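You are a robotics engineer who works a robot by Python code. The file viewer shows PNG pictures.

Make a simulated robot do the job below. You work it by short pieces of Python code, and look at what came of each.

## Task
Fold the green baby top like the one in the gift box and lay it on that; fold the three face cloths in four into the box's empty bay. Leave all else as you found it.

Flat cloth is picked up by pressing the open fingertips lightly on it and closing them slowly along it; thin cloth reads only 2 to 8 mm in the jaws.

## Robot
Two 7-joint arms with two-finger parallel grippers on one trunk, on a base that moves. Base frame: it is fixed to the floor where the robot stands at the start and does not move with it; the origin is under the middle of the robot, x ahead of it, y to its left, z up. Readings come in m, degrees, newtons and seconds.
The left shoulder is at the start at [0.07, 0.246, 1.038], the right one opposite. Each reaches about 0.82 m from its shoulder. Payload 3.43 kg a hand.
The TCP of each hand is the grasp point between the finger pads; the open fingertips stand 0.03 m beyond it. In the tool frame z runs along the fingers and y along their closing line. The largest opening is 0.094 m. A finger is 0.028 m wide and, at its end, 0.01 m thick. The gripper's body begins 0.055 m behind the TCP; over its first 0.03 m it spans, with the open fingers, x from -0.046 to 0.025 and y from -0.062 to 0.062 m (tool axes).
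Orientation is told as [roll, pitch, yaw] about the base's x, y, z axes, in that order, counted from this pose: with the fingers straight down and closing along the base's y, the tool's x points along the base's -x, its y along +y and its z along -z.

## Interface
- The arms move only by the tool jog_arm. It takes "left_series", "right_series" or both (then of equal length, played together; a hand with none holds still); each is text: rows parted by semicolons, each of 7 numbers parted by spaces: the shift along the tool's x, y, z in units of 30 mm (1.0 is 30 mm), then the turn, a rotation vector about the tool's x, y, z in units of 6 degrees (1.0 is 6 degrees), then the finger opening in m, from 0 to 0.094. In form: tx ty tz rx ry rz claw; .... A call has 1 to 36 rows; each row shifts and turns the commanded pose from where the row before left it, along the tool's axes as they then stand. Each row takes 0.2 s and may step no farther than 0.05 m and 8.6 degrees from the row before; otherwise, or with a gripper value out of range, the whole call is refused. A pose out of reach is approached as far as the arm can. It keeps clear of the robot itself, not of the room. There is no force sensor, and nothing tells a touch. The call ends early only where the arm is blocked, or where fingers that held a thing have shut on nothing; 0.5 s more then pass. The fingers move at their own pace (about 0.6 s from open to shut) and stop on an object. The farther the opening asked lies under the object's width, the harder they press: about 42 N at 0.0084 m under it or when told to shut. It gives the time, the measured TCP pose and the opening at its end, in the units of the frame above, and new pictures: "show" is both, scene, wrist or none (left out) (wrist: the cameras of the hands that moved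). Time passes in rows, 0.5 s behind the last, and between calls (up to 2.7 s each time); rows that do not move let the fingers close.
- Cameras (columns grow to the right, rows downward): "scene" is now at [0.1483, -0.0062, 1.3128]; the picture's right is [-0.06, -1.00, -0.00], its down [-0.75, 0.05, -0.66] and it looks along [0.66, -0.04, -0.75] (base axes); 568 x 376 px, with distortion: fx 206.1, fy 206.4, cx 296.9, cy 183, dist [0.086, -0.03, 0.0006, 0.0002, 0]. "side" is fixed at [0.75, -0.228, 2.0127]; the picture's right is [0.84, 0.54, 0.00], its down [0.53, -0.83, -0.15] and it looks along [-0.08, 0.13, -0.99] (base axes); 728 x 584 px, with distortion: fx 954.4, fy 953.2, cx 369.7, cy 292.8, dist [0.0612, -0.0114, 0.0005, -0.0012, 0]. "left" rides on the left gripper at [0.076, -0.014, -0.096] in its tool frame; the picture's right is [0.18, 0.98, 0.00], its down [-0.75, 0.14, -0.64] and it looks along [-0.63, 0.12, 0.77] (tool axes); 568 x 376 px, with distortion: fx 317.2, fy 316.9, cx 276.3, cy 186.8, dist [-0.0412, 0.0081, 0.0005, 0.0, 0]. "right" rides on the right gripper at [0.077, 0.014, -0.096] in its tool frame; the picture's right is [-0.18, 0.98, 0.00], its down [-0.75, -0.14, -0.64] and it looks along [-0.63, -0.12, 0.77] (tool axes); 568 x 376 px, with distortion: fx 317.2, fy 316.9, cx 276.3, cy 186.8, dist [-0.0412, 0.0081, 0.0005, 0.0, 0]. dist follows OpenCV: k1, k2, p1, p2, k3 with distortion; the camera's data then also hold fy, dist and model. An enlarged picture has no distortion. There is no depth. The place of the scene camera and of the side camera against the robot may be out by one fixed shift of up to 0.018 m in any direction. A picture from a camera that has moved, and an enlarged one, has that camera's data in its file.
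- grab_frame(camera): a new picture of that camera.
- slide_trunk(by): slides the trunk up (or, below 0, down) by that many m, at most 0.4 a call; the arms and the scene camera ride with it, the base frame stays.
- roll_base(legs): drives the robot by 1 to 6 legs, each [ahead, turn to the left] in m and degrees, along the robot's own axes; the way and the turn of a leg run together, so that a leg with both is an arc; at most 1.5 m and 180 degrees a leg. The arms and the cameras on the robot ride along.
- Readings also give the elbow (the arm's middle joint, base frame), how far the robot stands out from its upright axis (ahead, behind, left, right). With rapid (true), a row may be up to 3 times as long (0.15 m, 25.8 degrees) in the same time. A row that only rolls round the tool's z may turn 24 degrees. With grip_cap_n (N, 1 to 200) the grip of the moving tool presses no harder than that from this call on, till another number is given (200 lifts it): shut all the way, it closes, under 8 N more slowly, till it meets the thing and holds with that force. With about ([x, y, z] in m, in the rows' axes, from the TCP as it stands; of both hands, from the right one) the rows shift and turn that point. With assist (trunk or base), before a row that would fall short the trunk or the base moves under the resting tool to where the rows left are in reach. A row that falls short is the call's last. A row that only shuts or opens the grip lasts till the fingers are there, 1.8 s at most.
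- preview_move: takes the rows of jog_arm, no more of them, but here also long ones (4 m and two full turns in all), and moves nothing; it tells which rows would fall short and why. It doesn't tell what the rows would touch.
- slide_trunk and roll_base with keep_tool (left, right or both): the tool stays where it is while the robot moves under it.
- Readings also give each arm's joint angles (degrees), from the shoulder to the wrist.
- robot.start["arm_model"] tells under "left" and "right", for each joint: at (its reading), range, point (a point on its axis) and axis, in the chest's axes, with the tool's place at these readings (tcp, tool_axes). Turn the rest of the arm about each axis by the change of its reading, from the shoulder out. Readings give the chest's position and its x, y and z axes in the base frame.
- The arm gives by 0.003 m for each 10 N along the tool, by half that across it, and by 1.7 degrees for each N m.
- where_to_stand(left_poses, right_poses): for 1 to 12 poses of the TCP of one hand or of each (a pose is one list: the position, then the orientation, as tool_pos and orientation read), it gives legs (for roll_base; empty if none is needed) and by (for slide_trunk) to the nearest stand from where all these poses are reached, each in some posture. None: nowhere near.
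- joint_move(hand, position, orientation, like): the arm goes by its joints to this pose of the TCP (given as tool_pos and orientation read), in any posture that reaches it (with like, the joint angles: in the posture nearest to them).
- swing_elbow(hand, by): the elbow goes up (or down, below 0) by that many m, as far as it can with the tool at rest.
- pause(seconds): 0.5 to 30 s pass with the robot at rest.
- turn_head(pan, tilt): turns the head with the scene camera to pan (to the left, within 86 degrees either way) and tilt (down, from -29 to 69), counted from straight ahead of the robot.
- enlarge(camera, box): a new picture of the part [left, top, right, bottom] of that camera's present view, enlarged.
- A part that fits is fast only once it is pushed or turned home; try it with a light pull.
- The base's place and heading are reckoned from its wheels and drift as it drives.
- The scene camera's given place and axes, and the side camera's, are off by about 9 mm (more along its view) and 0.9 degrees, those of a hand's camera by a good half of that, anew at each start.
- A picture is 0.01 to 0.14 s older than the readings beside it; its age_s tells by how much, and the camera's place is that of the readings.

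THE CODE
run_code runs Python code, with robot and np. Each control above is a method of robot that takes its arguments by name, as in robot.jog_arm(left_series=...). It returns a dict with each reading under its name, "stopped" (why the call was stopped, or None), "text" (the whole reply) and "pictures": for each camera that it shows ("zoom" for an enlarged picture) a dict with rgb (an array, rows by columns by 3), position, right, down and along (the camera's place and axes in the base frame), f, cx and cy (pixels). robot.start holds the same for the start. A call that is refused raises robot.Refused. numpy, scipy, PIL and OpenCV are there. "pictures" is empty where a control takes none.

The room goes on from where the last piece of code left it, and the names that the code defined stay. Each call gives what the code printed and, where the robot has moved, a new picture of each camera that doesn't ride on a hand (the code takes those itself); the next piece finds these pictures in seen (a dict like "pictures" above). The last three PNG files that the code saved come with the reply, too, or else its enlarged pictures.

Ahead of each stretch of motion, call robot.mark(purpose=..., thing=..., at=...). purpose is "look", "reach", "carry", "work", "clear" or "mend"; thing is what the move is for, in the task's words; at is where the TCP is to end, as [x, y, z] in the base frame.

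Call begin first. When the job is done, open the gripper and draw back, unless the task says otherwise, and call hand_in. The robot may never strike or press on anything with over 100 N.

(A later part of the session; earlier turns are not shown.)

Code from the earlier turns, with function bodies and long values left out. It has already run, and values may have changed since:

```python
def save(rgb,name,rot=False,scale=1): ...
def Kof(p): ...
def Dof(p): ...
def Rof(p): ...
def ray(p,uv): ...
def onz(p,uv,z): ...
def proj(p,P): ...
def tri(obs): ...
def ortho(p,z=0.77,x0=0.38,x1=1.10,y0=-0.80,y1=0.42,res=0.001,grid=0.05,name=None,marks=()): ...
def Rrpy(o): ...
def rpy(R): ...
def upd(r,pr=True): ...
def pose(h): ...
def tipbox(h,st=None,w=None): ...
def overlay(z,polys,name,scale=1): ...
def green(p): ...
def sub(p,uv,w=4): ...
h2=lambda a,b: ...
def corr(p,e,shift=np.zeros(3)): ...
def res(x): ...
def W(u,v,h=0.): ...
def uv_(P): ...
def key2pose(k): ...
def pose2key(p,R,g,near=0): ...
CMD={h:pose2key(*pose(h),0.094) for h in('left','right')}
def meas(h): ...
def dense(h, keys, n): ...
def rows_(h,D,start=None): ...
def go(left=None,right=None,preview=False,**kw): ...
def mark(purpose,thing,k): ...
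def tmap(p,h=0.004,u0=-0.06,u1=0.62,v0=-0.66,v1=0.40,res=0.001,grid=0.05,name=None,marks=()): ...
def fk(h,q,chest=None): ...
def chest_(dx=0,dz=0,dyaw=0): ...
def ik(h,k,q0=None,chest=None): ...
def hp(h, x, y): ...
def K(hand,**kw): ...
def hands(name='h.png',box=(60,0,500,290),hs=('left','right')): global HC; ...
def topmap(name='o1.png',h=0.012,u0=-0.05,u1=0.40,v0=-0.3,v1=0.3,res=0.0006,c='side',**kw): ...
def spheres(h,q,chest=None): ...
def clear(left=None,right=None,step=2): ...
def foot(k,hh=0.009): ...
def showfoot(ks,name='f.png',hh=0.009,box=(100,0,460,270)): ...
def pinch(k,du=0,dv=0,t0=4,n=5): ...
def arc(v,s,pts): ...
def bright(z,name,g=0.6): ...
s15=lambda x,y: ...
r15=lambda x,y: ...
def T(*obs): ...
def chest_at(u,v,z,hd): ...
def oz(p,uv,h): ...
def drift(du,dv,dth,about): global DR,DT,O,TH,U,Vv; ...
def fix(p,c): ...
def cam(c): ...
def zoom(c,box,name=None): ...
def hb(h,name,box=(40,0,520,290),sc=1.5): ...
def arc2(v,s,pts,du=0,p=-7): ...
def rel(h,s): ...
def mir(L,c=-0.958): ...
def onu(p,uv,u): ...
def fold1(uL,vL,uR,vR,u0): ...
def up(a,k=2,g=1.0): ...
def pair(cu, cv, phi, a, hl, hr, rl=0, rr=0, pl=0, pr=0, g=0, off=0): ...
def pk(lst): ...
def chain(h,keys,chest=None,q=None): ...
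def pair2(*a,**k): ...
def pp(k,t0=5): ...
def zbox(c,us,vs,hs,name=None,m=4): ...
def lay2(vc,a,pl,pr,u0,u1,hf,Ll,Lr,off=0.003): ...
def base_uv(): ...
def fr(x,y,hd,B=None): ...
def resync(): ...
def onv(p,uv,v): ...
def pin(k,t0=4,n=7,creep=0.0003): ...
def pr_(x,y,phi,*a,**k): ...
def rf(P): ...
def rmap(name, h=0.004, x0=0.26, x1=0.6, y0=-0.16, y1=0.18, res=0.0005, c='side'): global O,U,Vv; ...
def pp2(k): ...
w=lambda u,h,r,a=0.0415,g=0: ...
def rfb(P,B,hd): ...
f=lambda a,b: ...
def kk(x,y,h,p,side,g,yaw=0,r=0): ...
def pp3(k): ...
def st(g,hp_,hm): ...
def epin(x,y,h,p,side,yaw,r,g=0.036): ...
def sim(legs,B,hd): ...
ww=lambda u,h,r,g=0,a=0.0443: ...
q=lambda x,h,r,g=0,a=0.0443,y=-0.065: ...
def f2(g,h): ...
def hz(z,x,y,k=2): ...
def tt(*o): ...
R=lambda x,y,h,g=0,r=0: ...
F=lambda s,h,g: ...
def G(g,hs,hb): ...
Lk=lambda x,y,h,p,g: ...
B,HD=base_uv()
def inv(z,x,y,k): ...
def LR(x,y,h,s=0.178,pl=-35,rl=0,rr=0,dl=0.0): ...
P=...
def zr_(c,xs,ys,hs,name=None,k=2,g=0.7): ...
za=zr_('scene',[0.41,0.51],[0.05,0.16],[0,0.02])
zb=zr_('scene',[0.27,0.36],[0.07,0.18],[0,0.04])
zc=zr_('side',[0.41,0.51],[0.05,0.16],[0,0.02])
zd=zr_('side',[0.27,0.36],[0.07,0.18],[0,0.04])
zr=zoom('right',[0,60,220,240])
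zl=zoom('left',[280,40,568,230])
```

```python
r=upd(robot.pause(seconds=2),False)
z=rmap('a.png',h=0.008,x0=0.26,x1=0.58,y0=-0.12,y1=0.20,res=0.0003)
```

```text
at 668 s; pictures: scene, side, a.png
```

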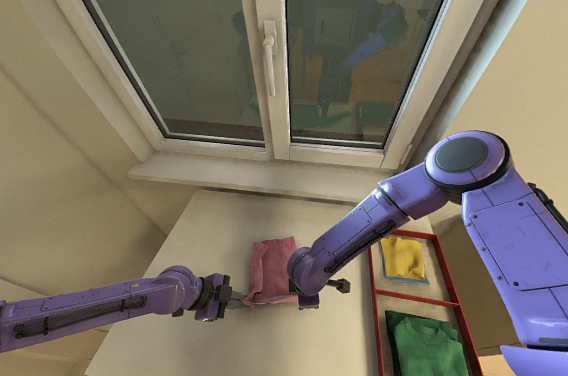

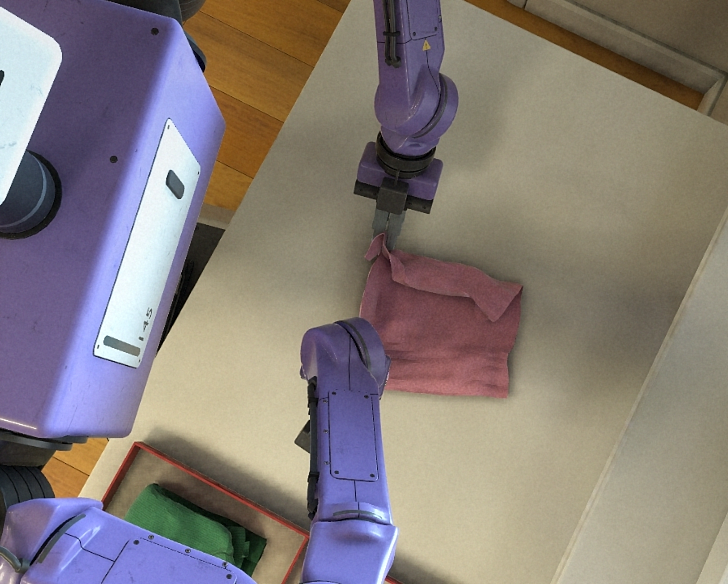

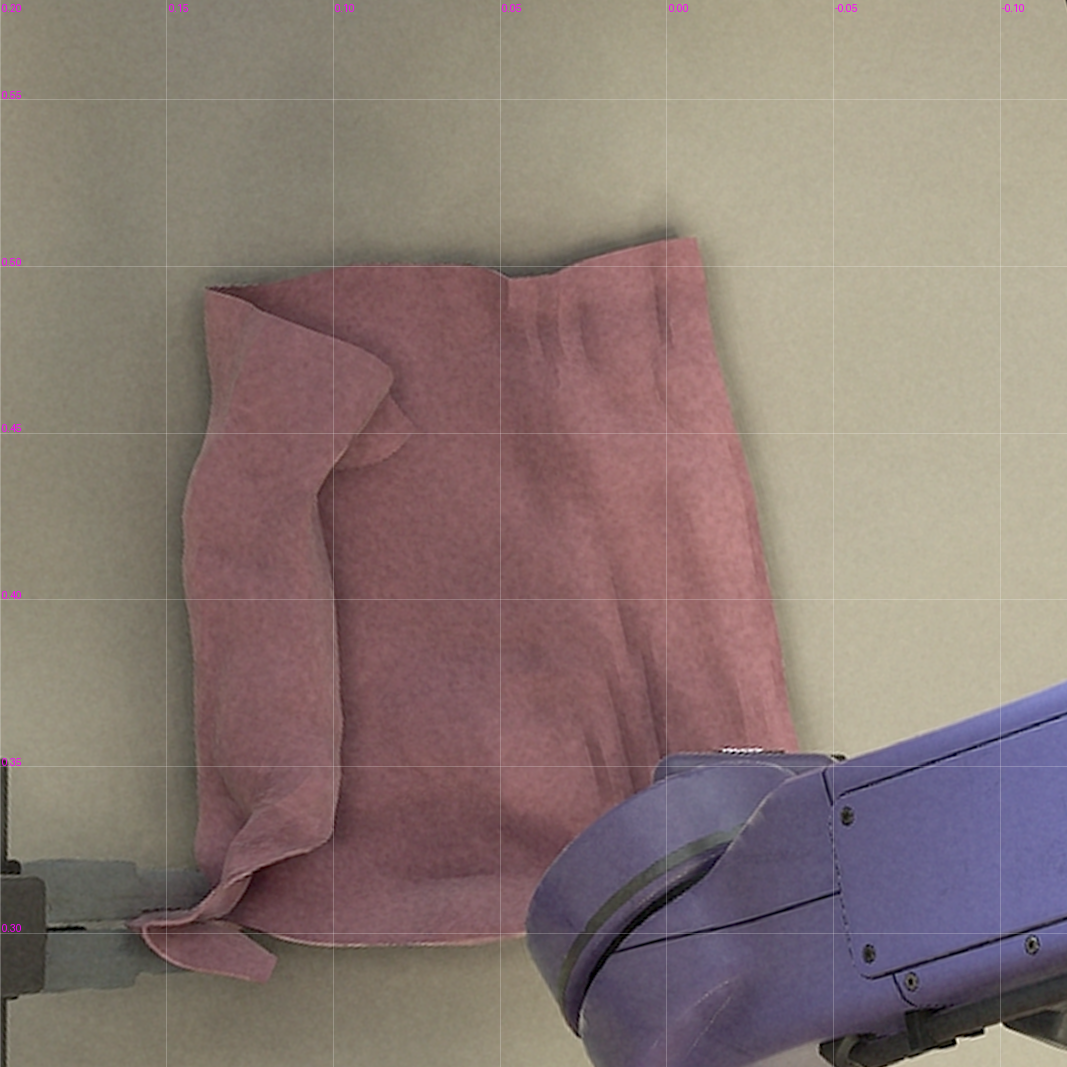

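```python
k0=CMD['left'].copy();k1=Lk(0.302,0.145,0.027,-35,0.026);k2=Lk(0.302,0.175,0.05,-32,0.03);k3=Lk(0.34,0.20,0.10,-20,0.04)
mark('mend','pink face cloth: let go of the bunched corner',k3)
r=go(left=[(3,k1),(7,k2),(12,k3)])
z=rmap('a.png',h=0.008,x0=0.24,x1=0.56,y0=-0.10,y1=0.22,res=0.0003)
z2=rmap('c.png',h=0.008,x0=0.24,x1=0.56,y0=-0.10,y1=0.22,res=0.0004,c='scene')
zl=zoom('left',[100,0,568,310]);save(up(zl['rgb'][::-1,::-1],2,0.8),'b.png')
```

```text
t 671.1 stopped None
  left at [  0.1923   0.0607   0.1003   0.     -20.1    -77.95     0.0402] err [ 0.0003 -0.0005  0.0003  0.     -0.1     0.1159] q [84.2, 78.4, 66.7, 132.6, -81.5, -62.5, -21.1] el [0.367, 0.31, 1.197]
at 671 s; pictures: scene, side, a.png, c.png, b.png
```

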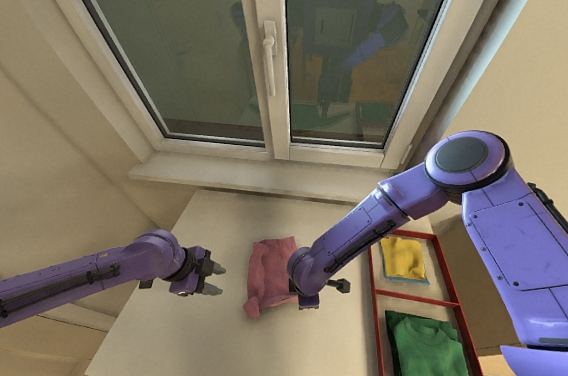

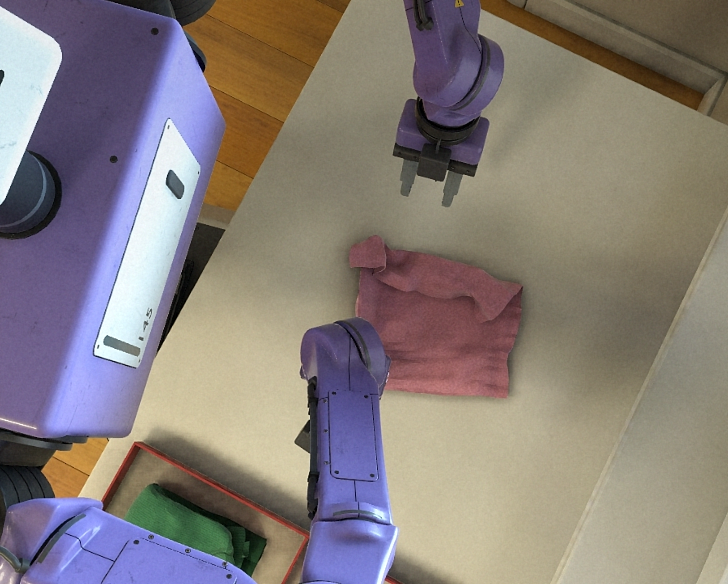

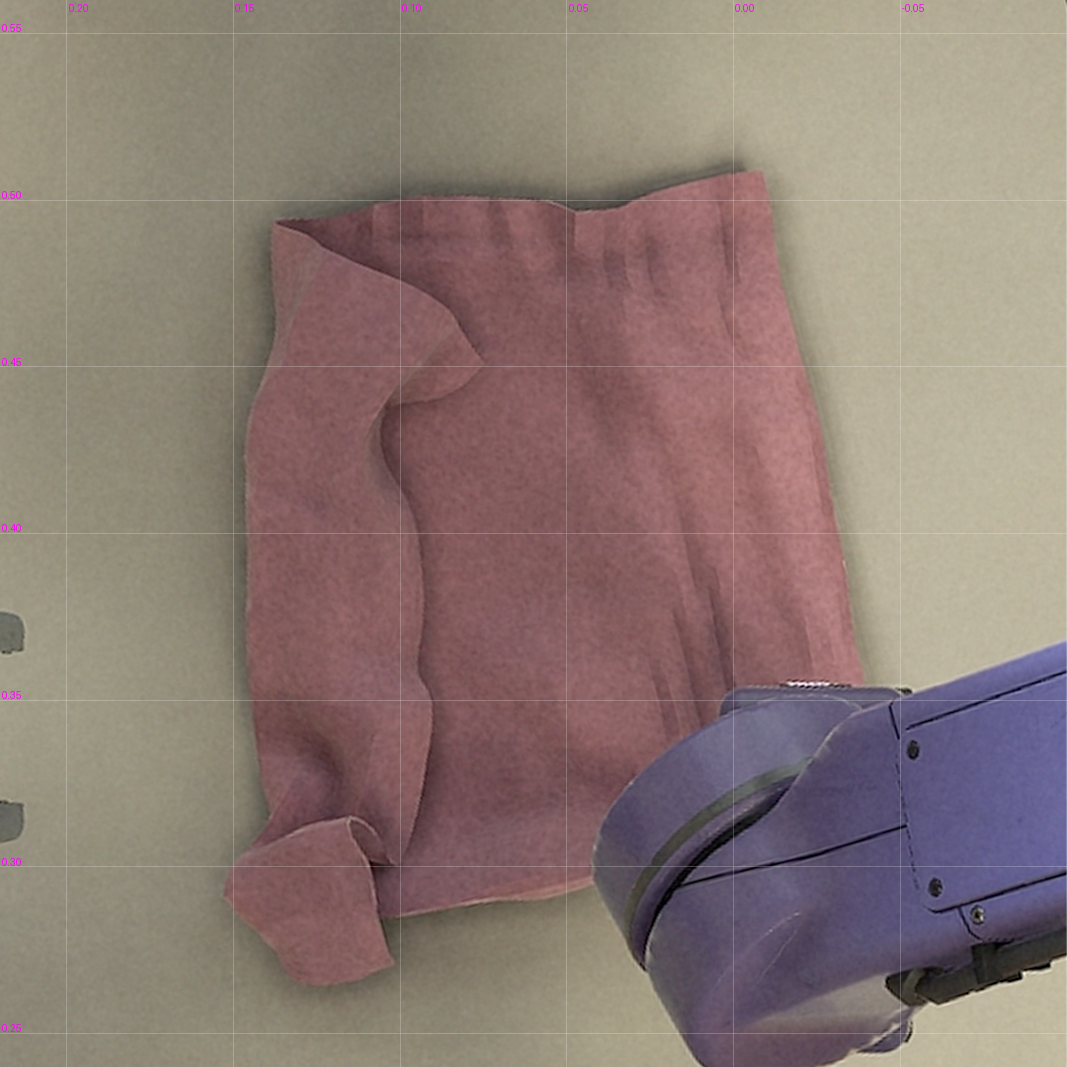

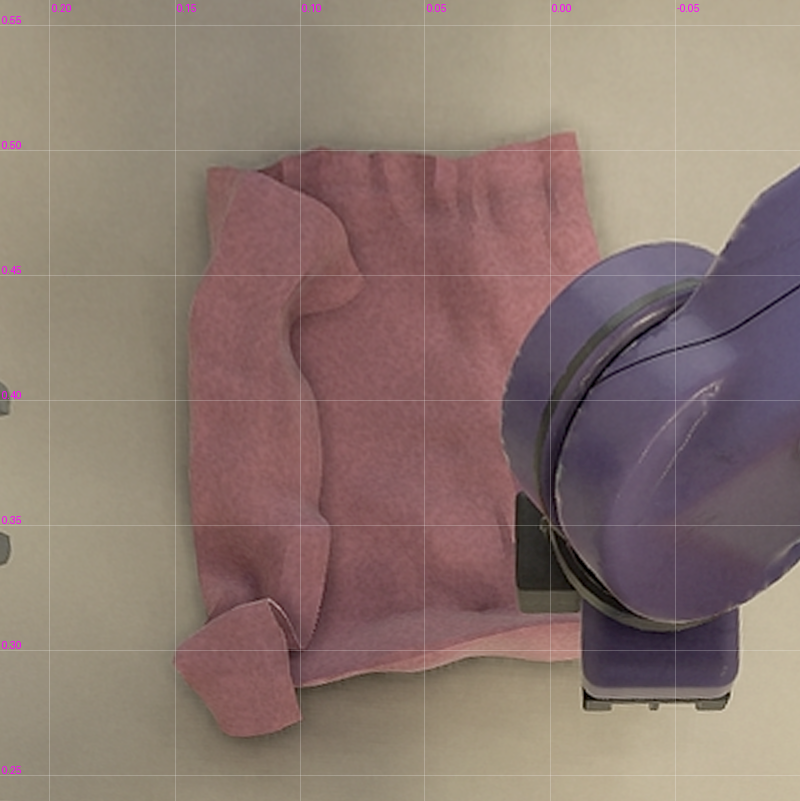

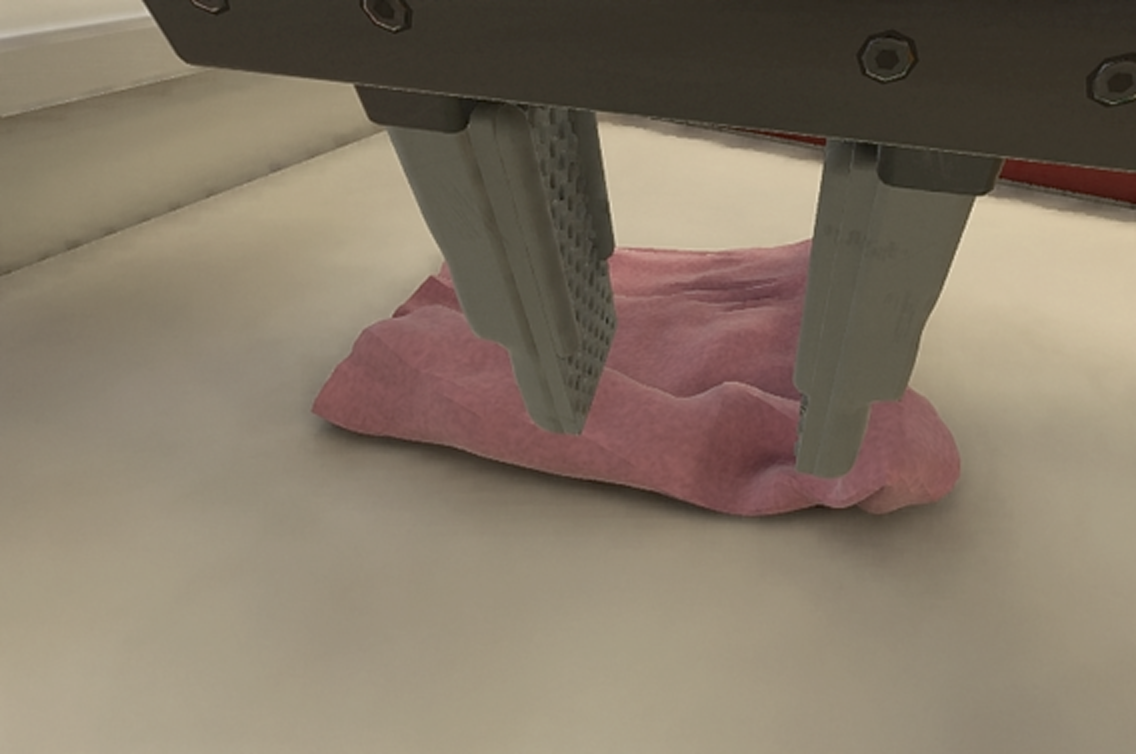

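```python
za=zr_('scene',[0.41,0.51],[0.05,0.16],[0,0.02],'a.png');zc=zr_('side',[0.41,0.51],[0.05,0.16],[0,0.02],'b.png')
zb=zr_('scene',[0.25,0.35],[0.07,0.17],[0,0.03],'c.png')
```

```text
at 671 s; pictures: a.png, b.png, c.png
```

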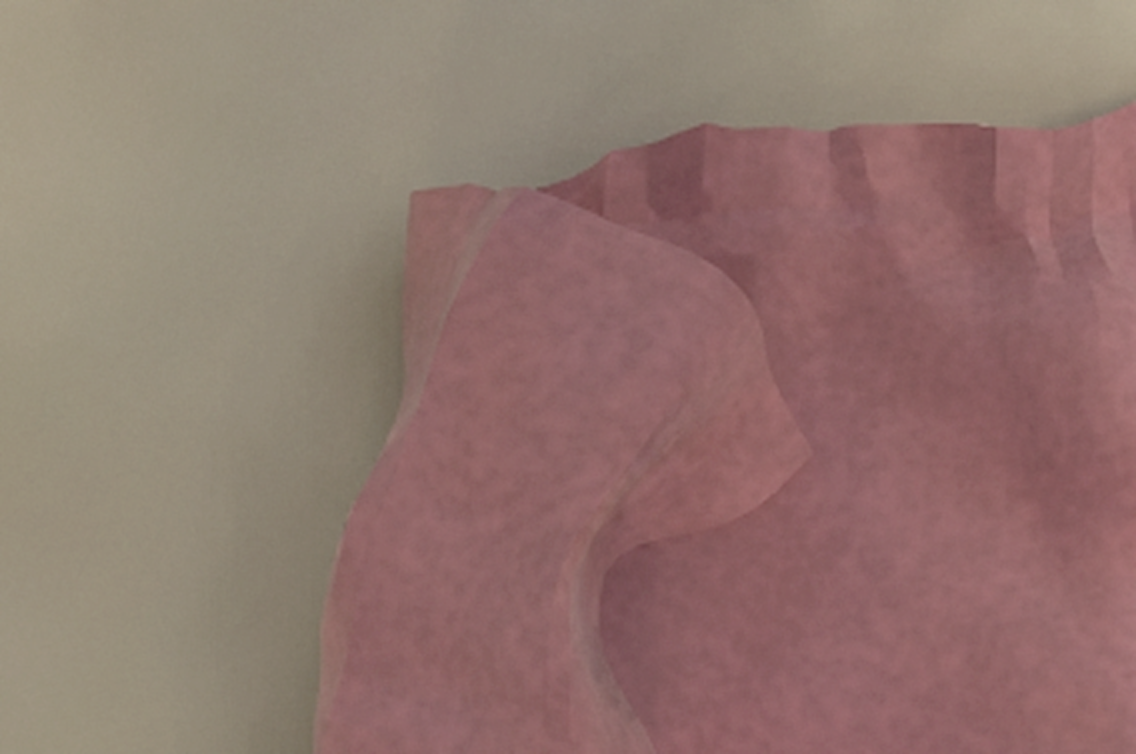

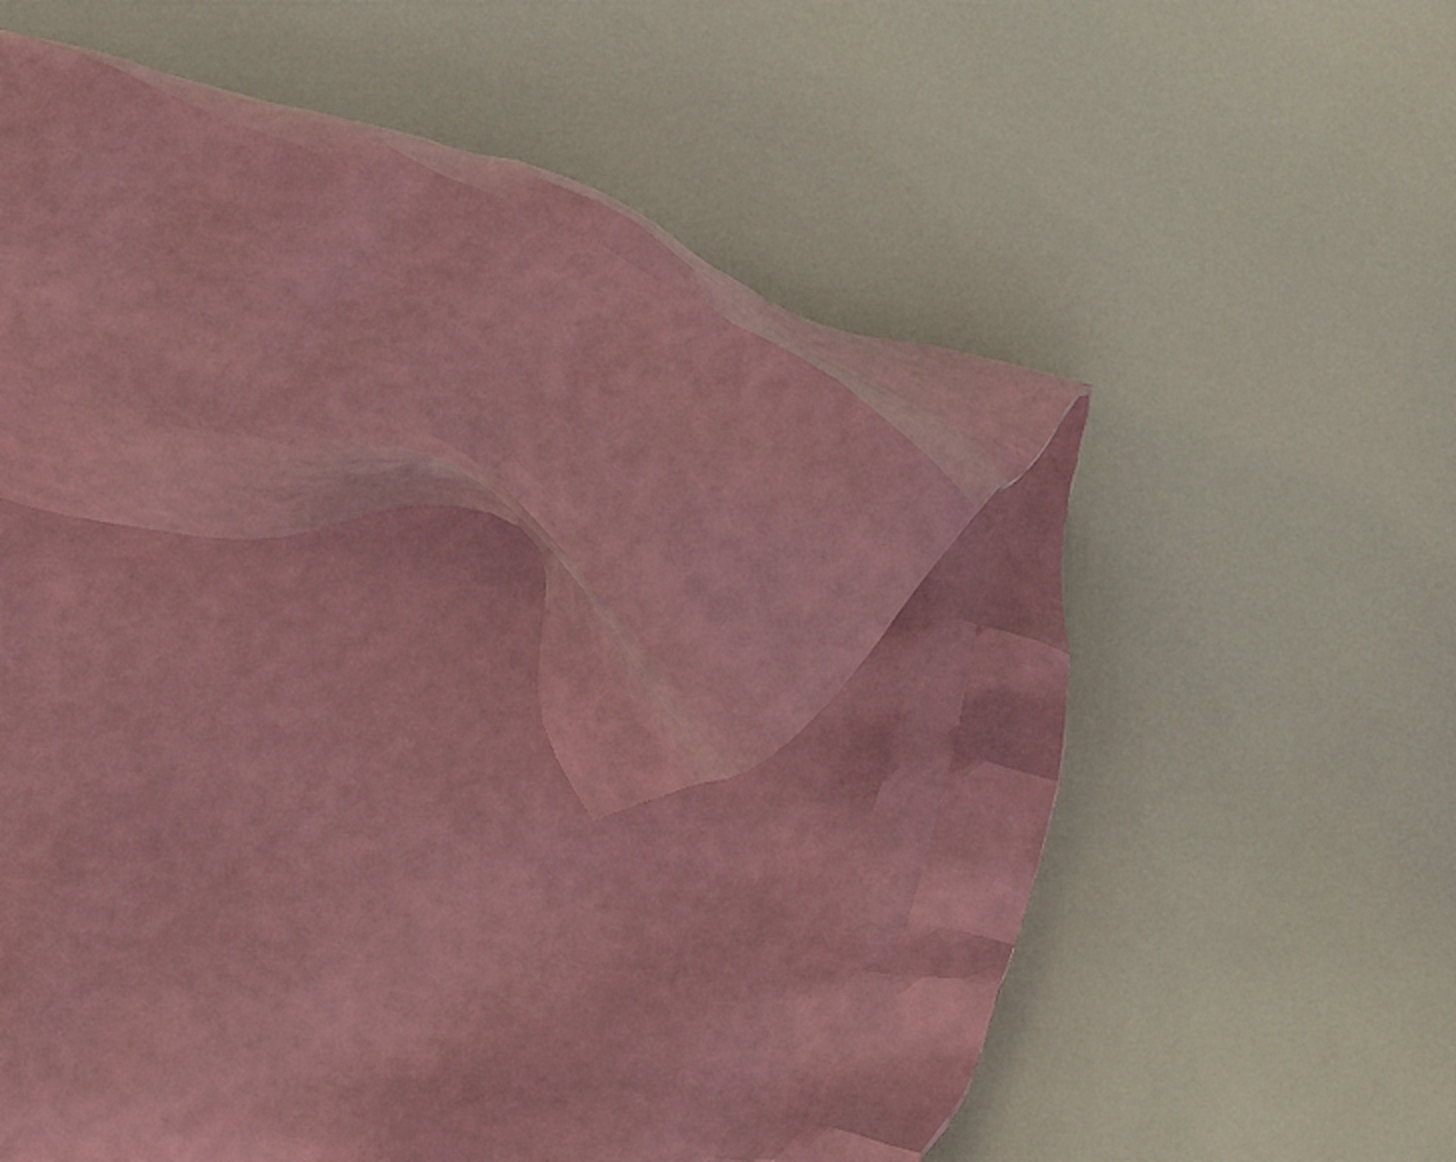

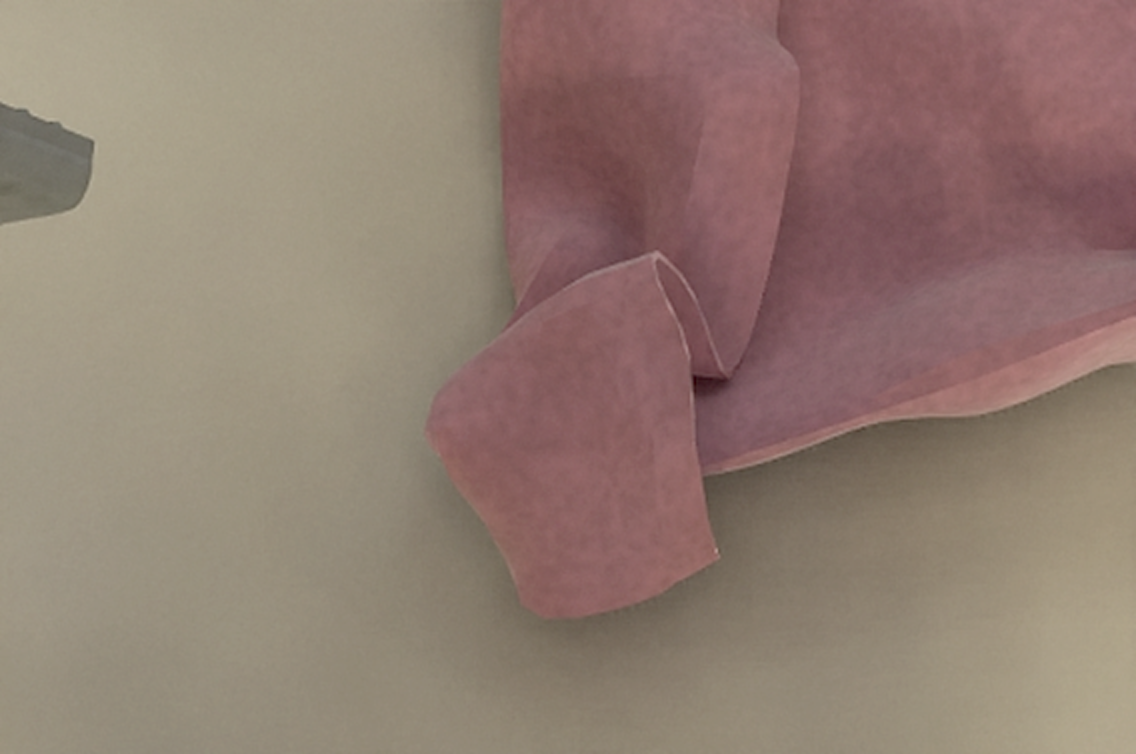

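```python
print('C',tt((za,(810/2,452/2)),(zc,(595/2,818/2))))
print('bend',tt((za,(745/2,290/2)),(zc,(740/2,772/2))))
print('top',tt((za,(505/2,190/2)),(zc,(1000/2,490/2))))
print('fold',tt((za,(412/2,192/2)),(zc,(1090/2,385/2))))
print('ripple',tt((za,(706/2,124/2)),(zc,(1057/2,780/2))),tt((za,(608/2,155/2)),(zc,(1068/2,655/2))))
print('notch',tt((za,(625/2,552/2)),(zc,(545/2,560/2))))
zd=zr_('side',[0.25,0.35],[0.07,0.17],[0,0.03],'b.png')
```

```text
C (array([ 0.4526,  0.076 , -0.0065]), [0.0008, 0.0008])
bend (array([0.4645, 0.0818, 0.0256]), [0.0, 0.0])
top (array([0.4856, 0.1208, 0.0203]), [0.0009, 0.0009])
fold (array([0.4947, 0.1384, 0.0032]), [0.0008, 0.0008])
ripple (array([0.5017, 0.0923, 0.0064]), [0.0009, 0.0009]) (array([0.5001, 0.108 , 0.0009]), [0.0005, 0.0005])
notch (array([ 0.4398,  0.104 , -0.0087]), [0.0008, 0.0008])
at 671 s; pictures: b.png
```

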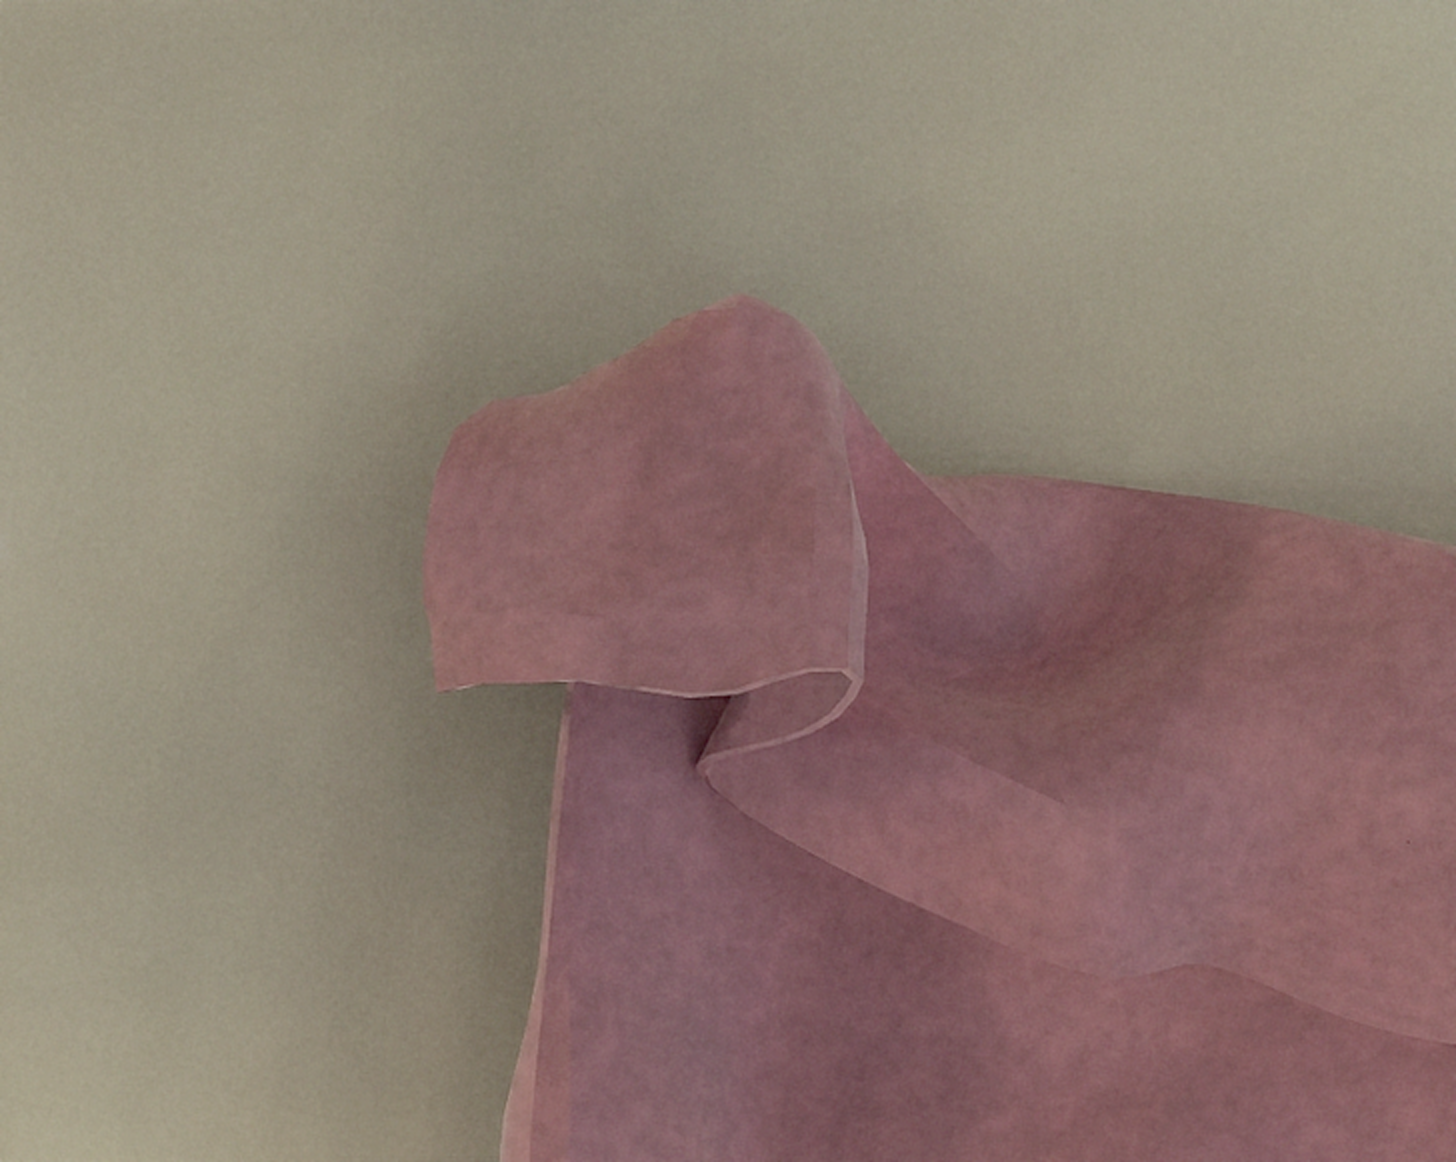

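```python
k1=Lk(0.43,0.13,0.085,0,0.062);k2=Lk(0.459,0.094,0.045,8,0.064);k3=Lk(0.459,0.094,0.0135,8,0.064);k4=Lk(0.457,0.094,0.0135,8,0.012);k5=k4.copy();k5[6]=0
Lp=[(5,k1),(9,k2),(13,k3),(14,k3),(20,k4),(22,k5)]
clear(left=Lp,step=3);r=go(left=Lp,preview=True)
```

```text
clearance [0.117, 0.098, 0.083, 0.083, 0.083, 0.082, 0.081, 0.081]
left max step [0.03 4.92]
every row is in reach
at 671 s; pictures: scene, side
```

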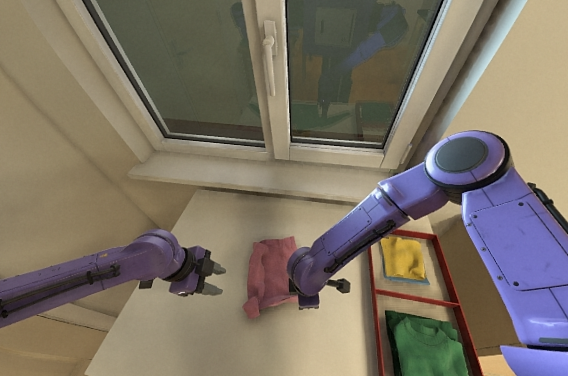

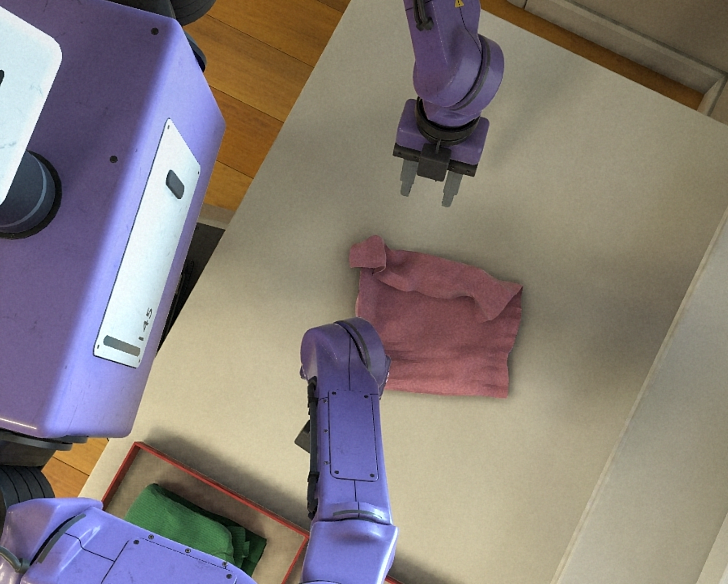

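```python
mark('mend','pink face cloth: pinch the folded-over far corner',k5)
r=go(left=Lp)
za=zr_('scene',[0.40,0.52],[0.03,0.17],[0,0.03],'a.png')
zl=zoom('left',[120,0,440,220]);save(up(zl['rgb'][::-1,::-1],2,0.8),'b.png')
```

```text
t 676.0 stopped None
  left at [  0.3287  -0.0183   0.0139  -0.1      8.2    -78.25     0.0018] err [ 0.0003  0.      0.0004 -0.1     0.2    -0.1841] q [78.1, 23.4, 67.7, 90.3, -80.4, -84.6, 7.3] el [0.601, 0.187, 1.152]
at 676 s; pictures: scene, side, a.png, b.png
```

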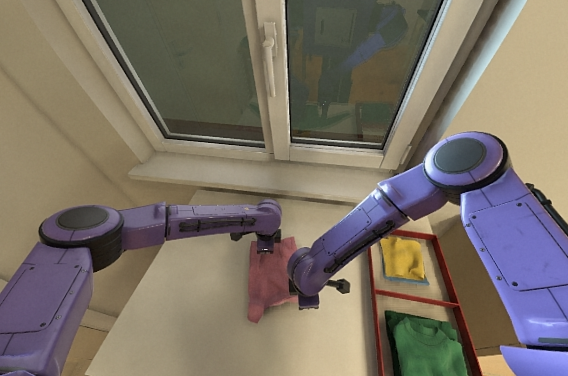

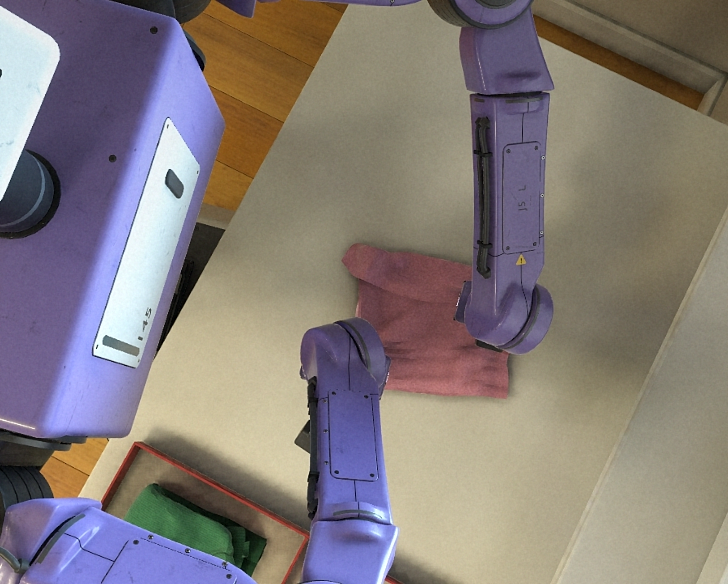

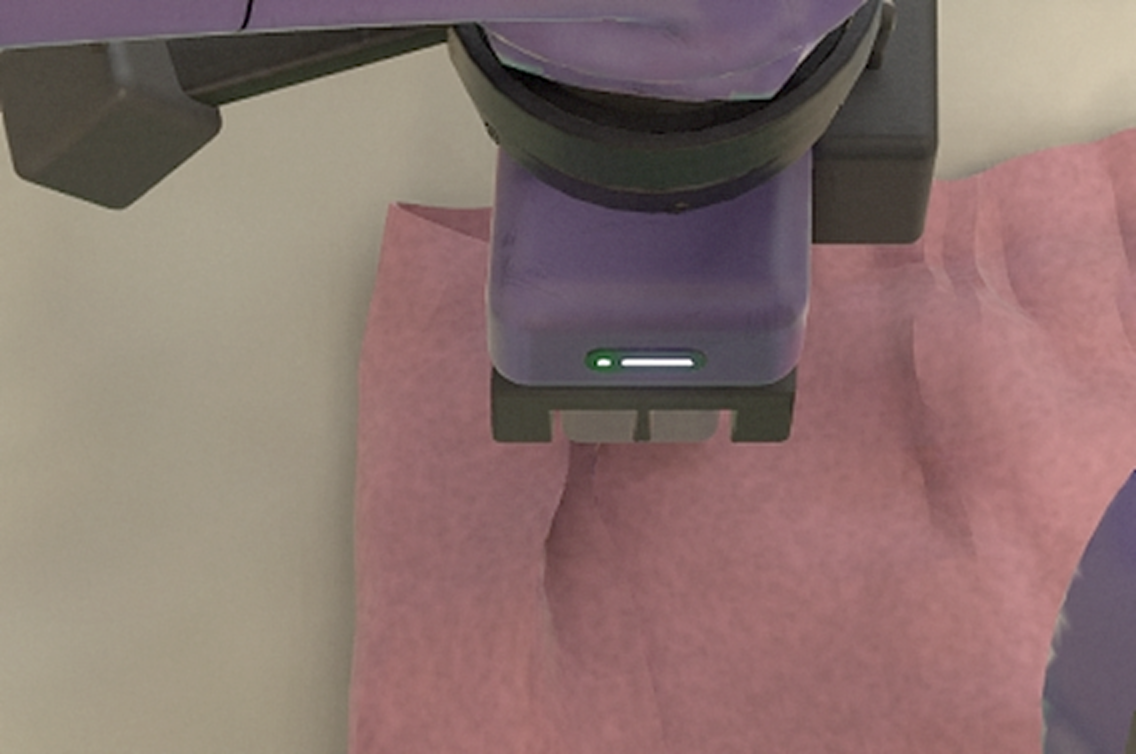

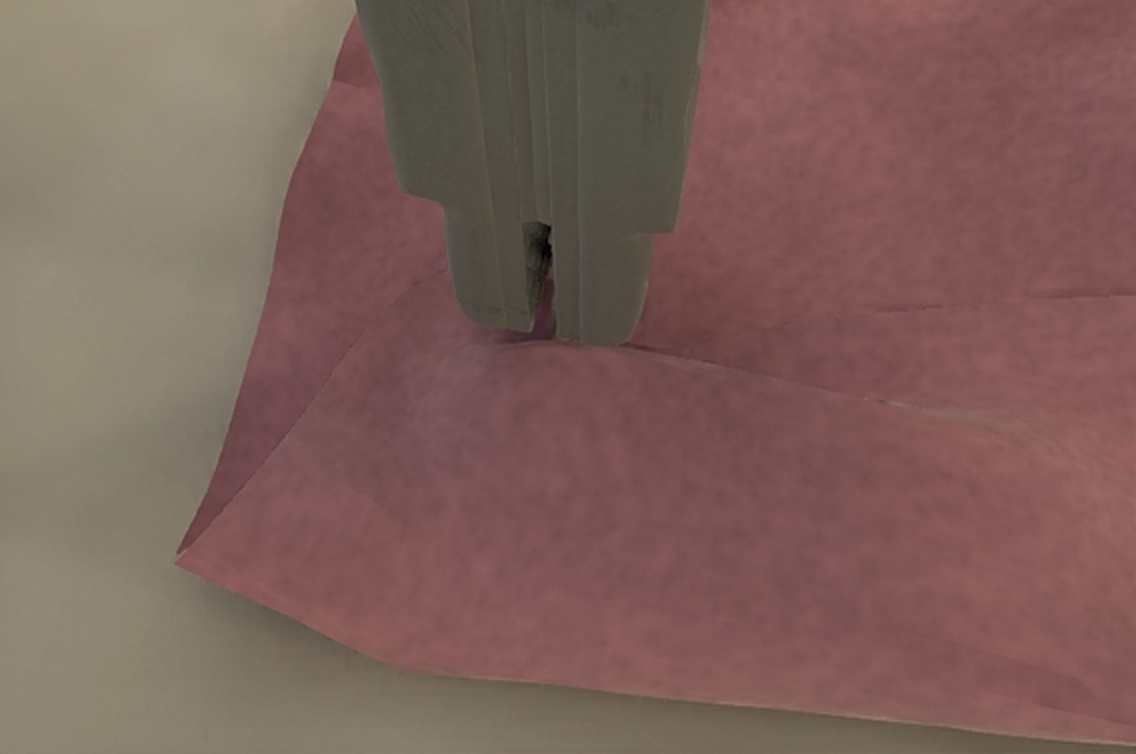

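```python
z=rmap('a.png',h=0.006,x0=0.24,x1=0.56,y0=-0.10,y1=0.22,res=0.0003)
z2=rmap('c.png',h=0.006,x0=0.24,x1=0.56,y0=-0.10,y1=0.22,res=0.0003,c='scene')
l=cam('left');save(up(l['rgb'][::-1,::-1],2,0.8),'b.png')
```

```text
at 676 s; pictures: a.png, c.png, b.png
```

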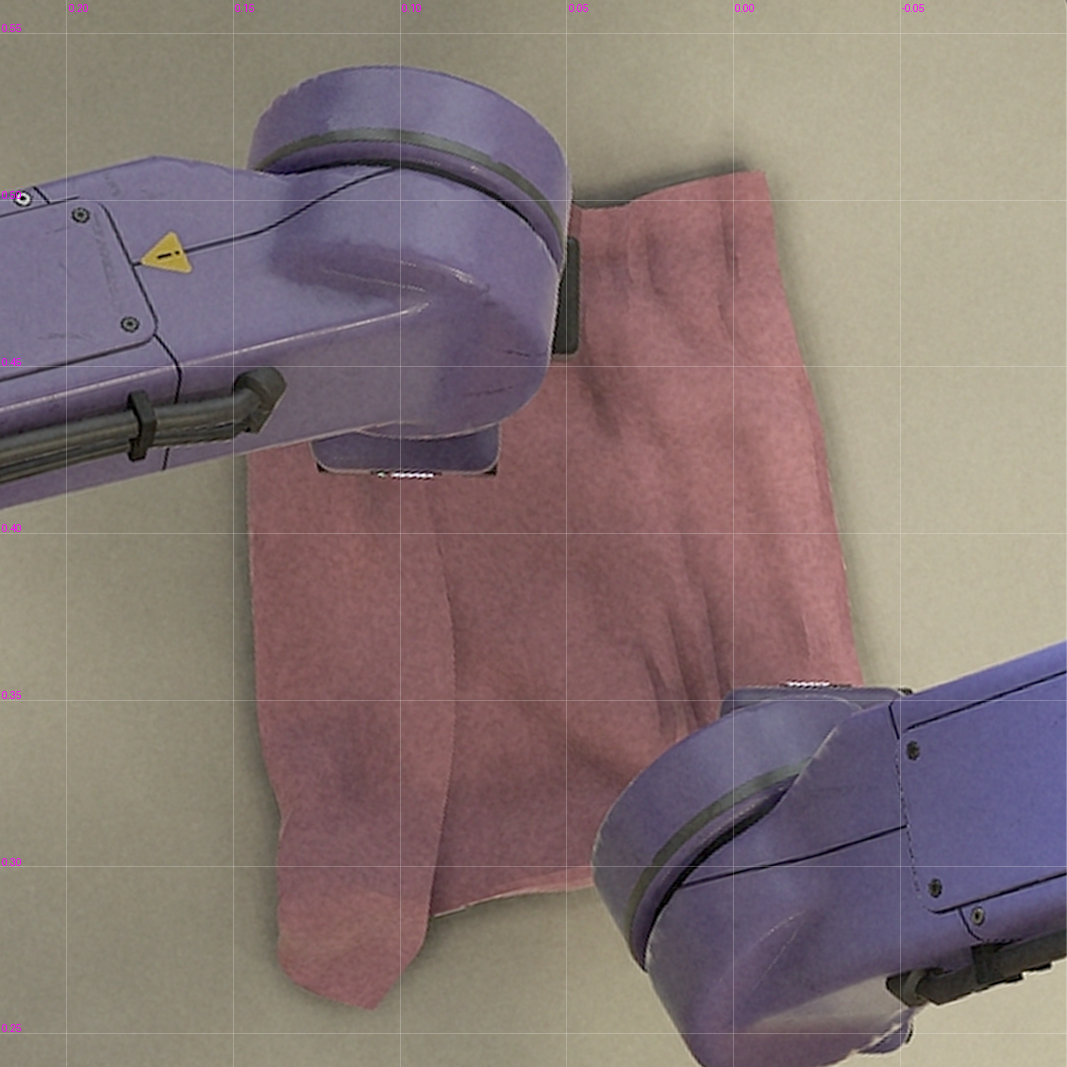

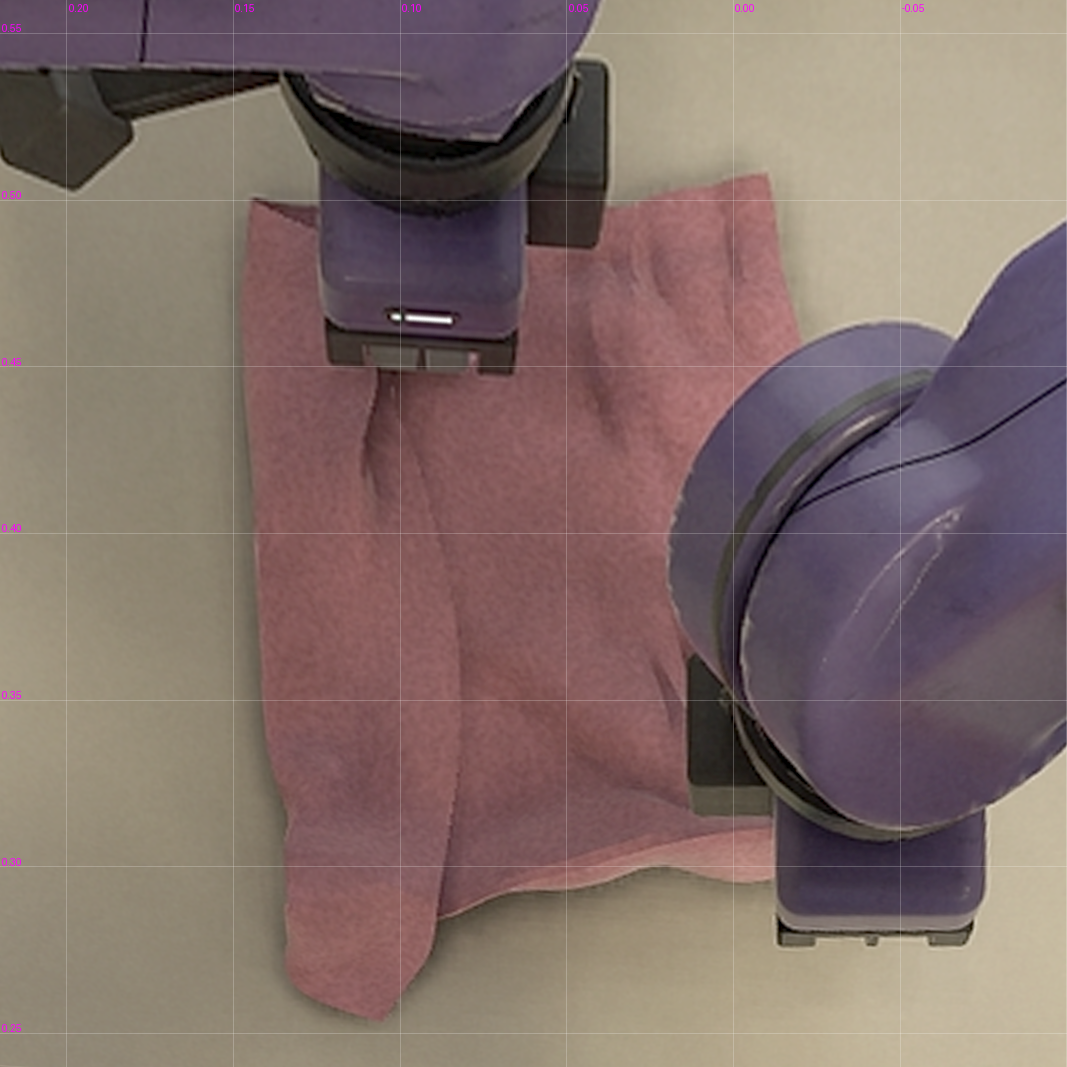

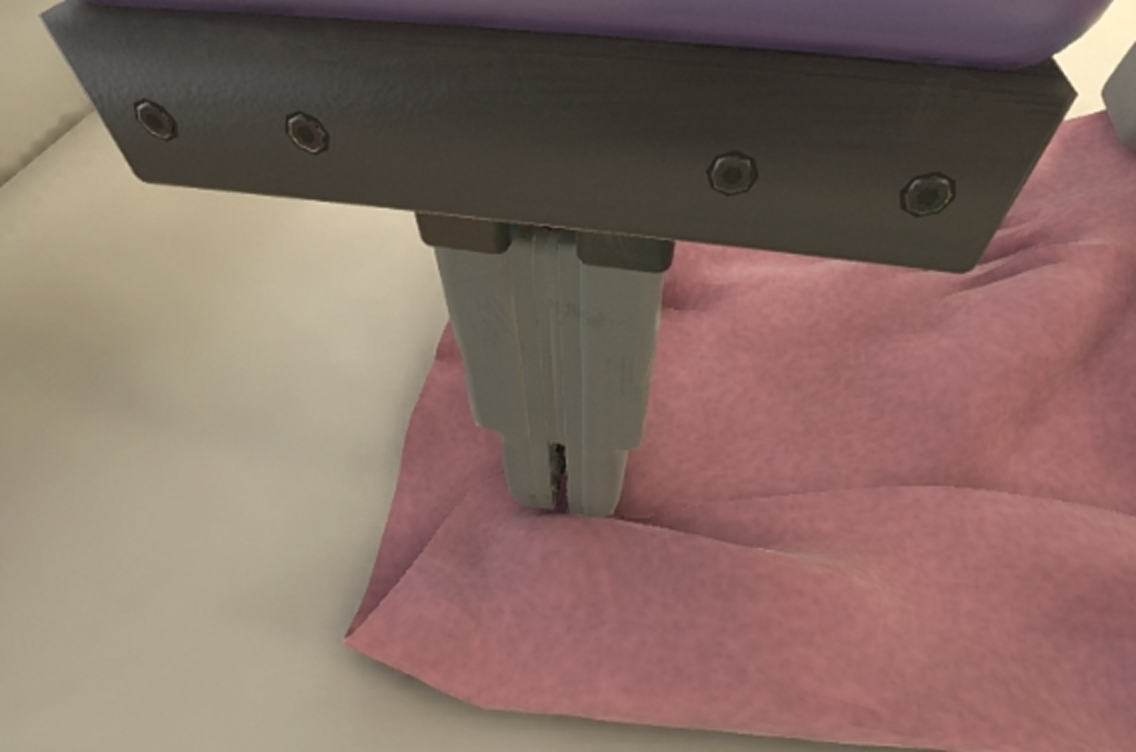

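```python
k1=Lk(0.459,0.103,0.04,3,0);k2=Lk(0.462,0.13,0.062,-12,0)
mark('mend','pink face cloth: turn the strip back',k2)
r=go(left=[(3,k1),(7,k2)])
za=zr_('scene',[0.36,0.52],[0.03,0.20],[0,0.05],'a.png')
zl=zoom('left',[120,0,440,220]);save(up(zl['rgb'][::-1,::-1],2,0.8),'b.png')
```

```text
t 677.9 stopped None
  left at [  0.3269   0.0179   0.0625  -0.1    -12.     -78.25     0.0018] err [ 0.001   0.      0.0005 -0.1     0.     -0.1841] q [78.0, 45.6, 75.5, 102.8, -78.0, -69.9, -13.1] el [0.521, 0.264, 1.165]
at 678 s; pictures: scene, side, a.png, b.png
```

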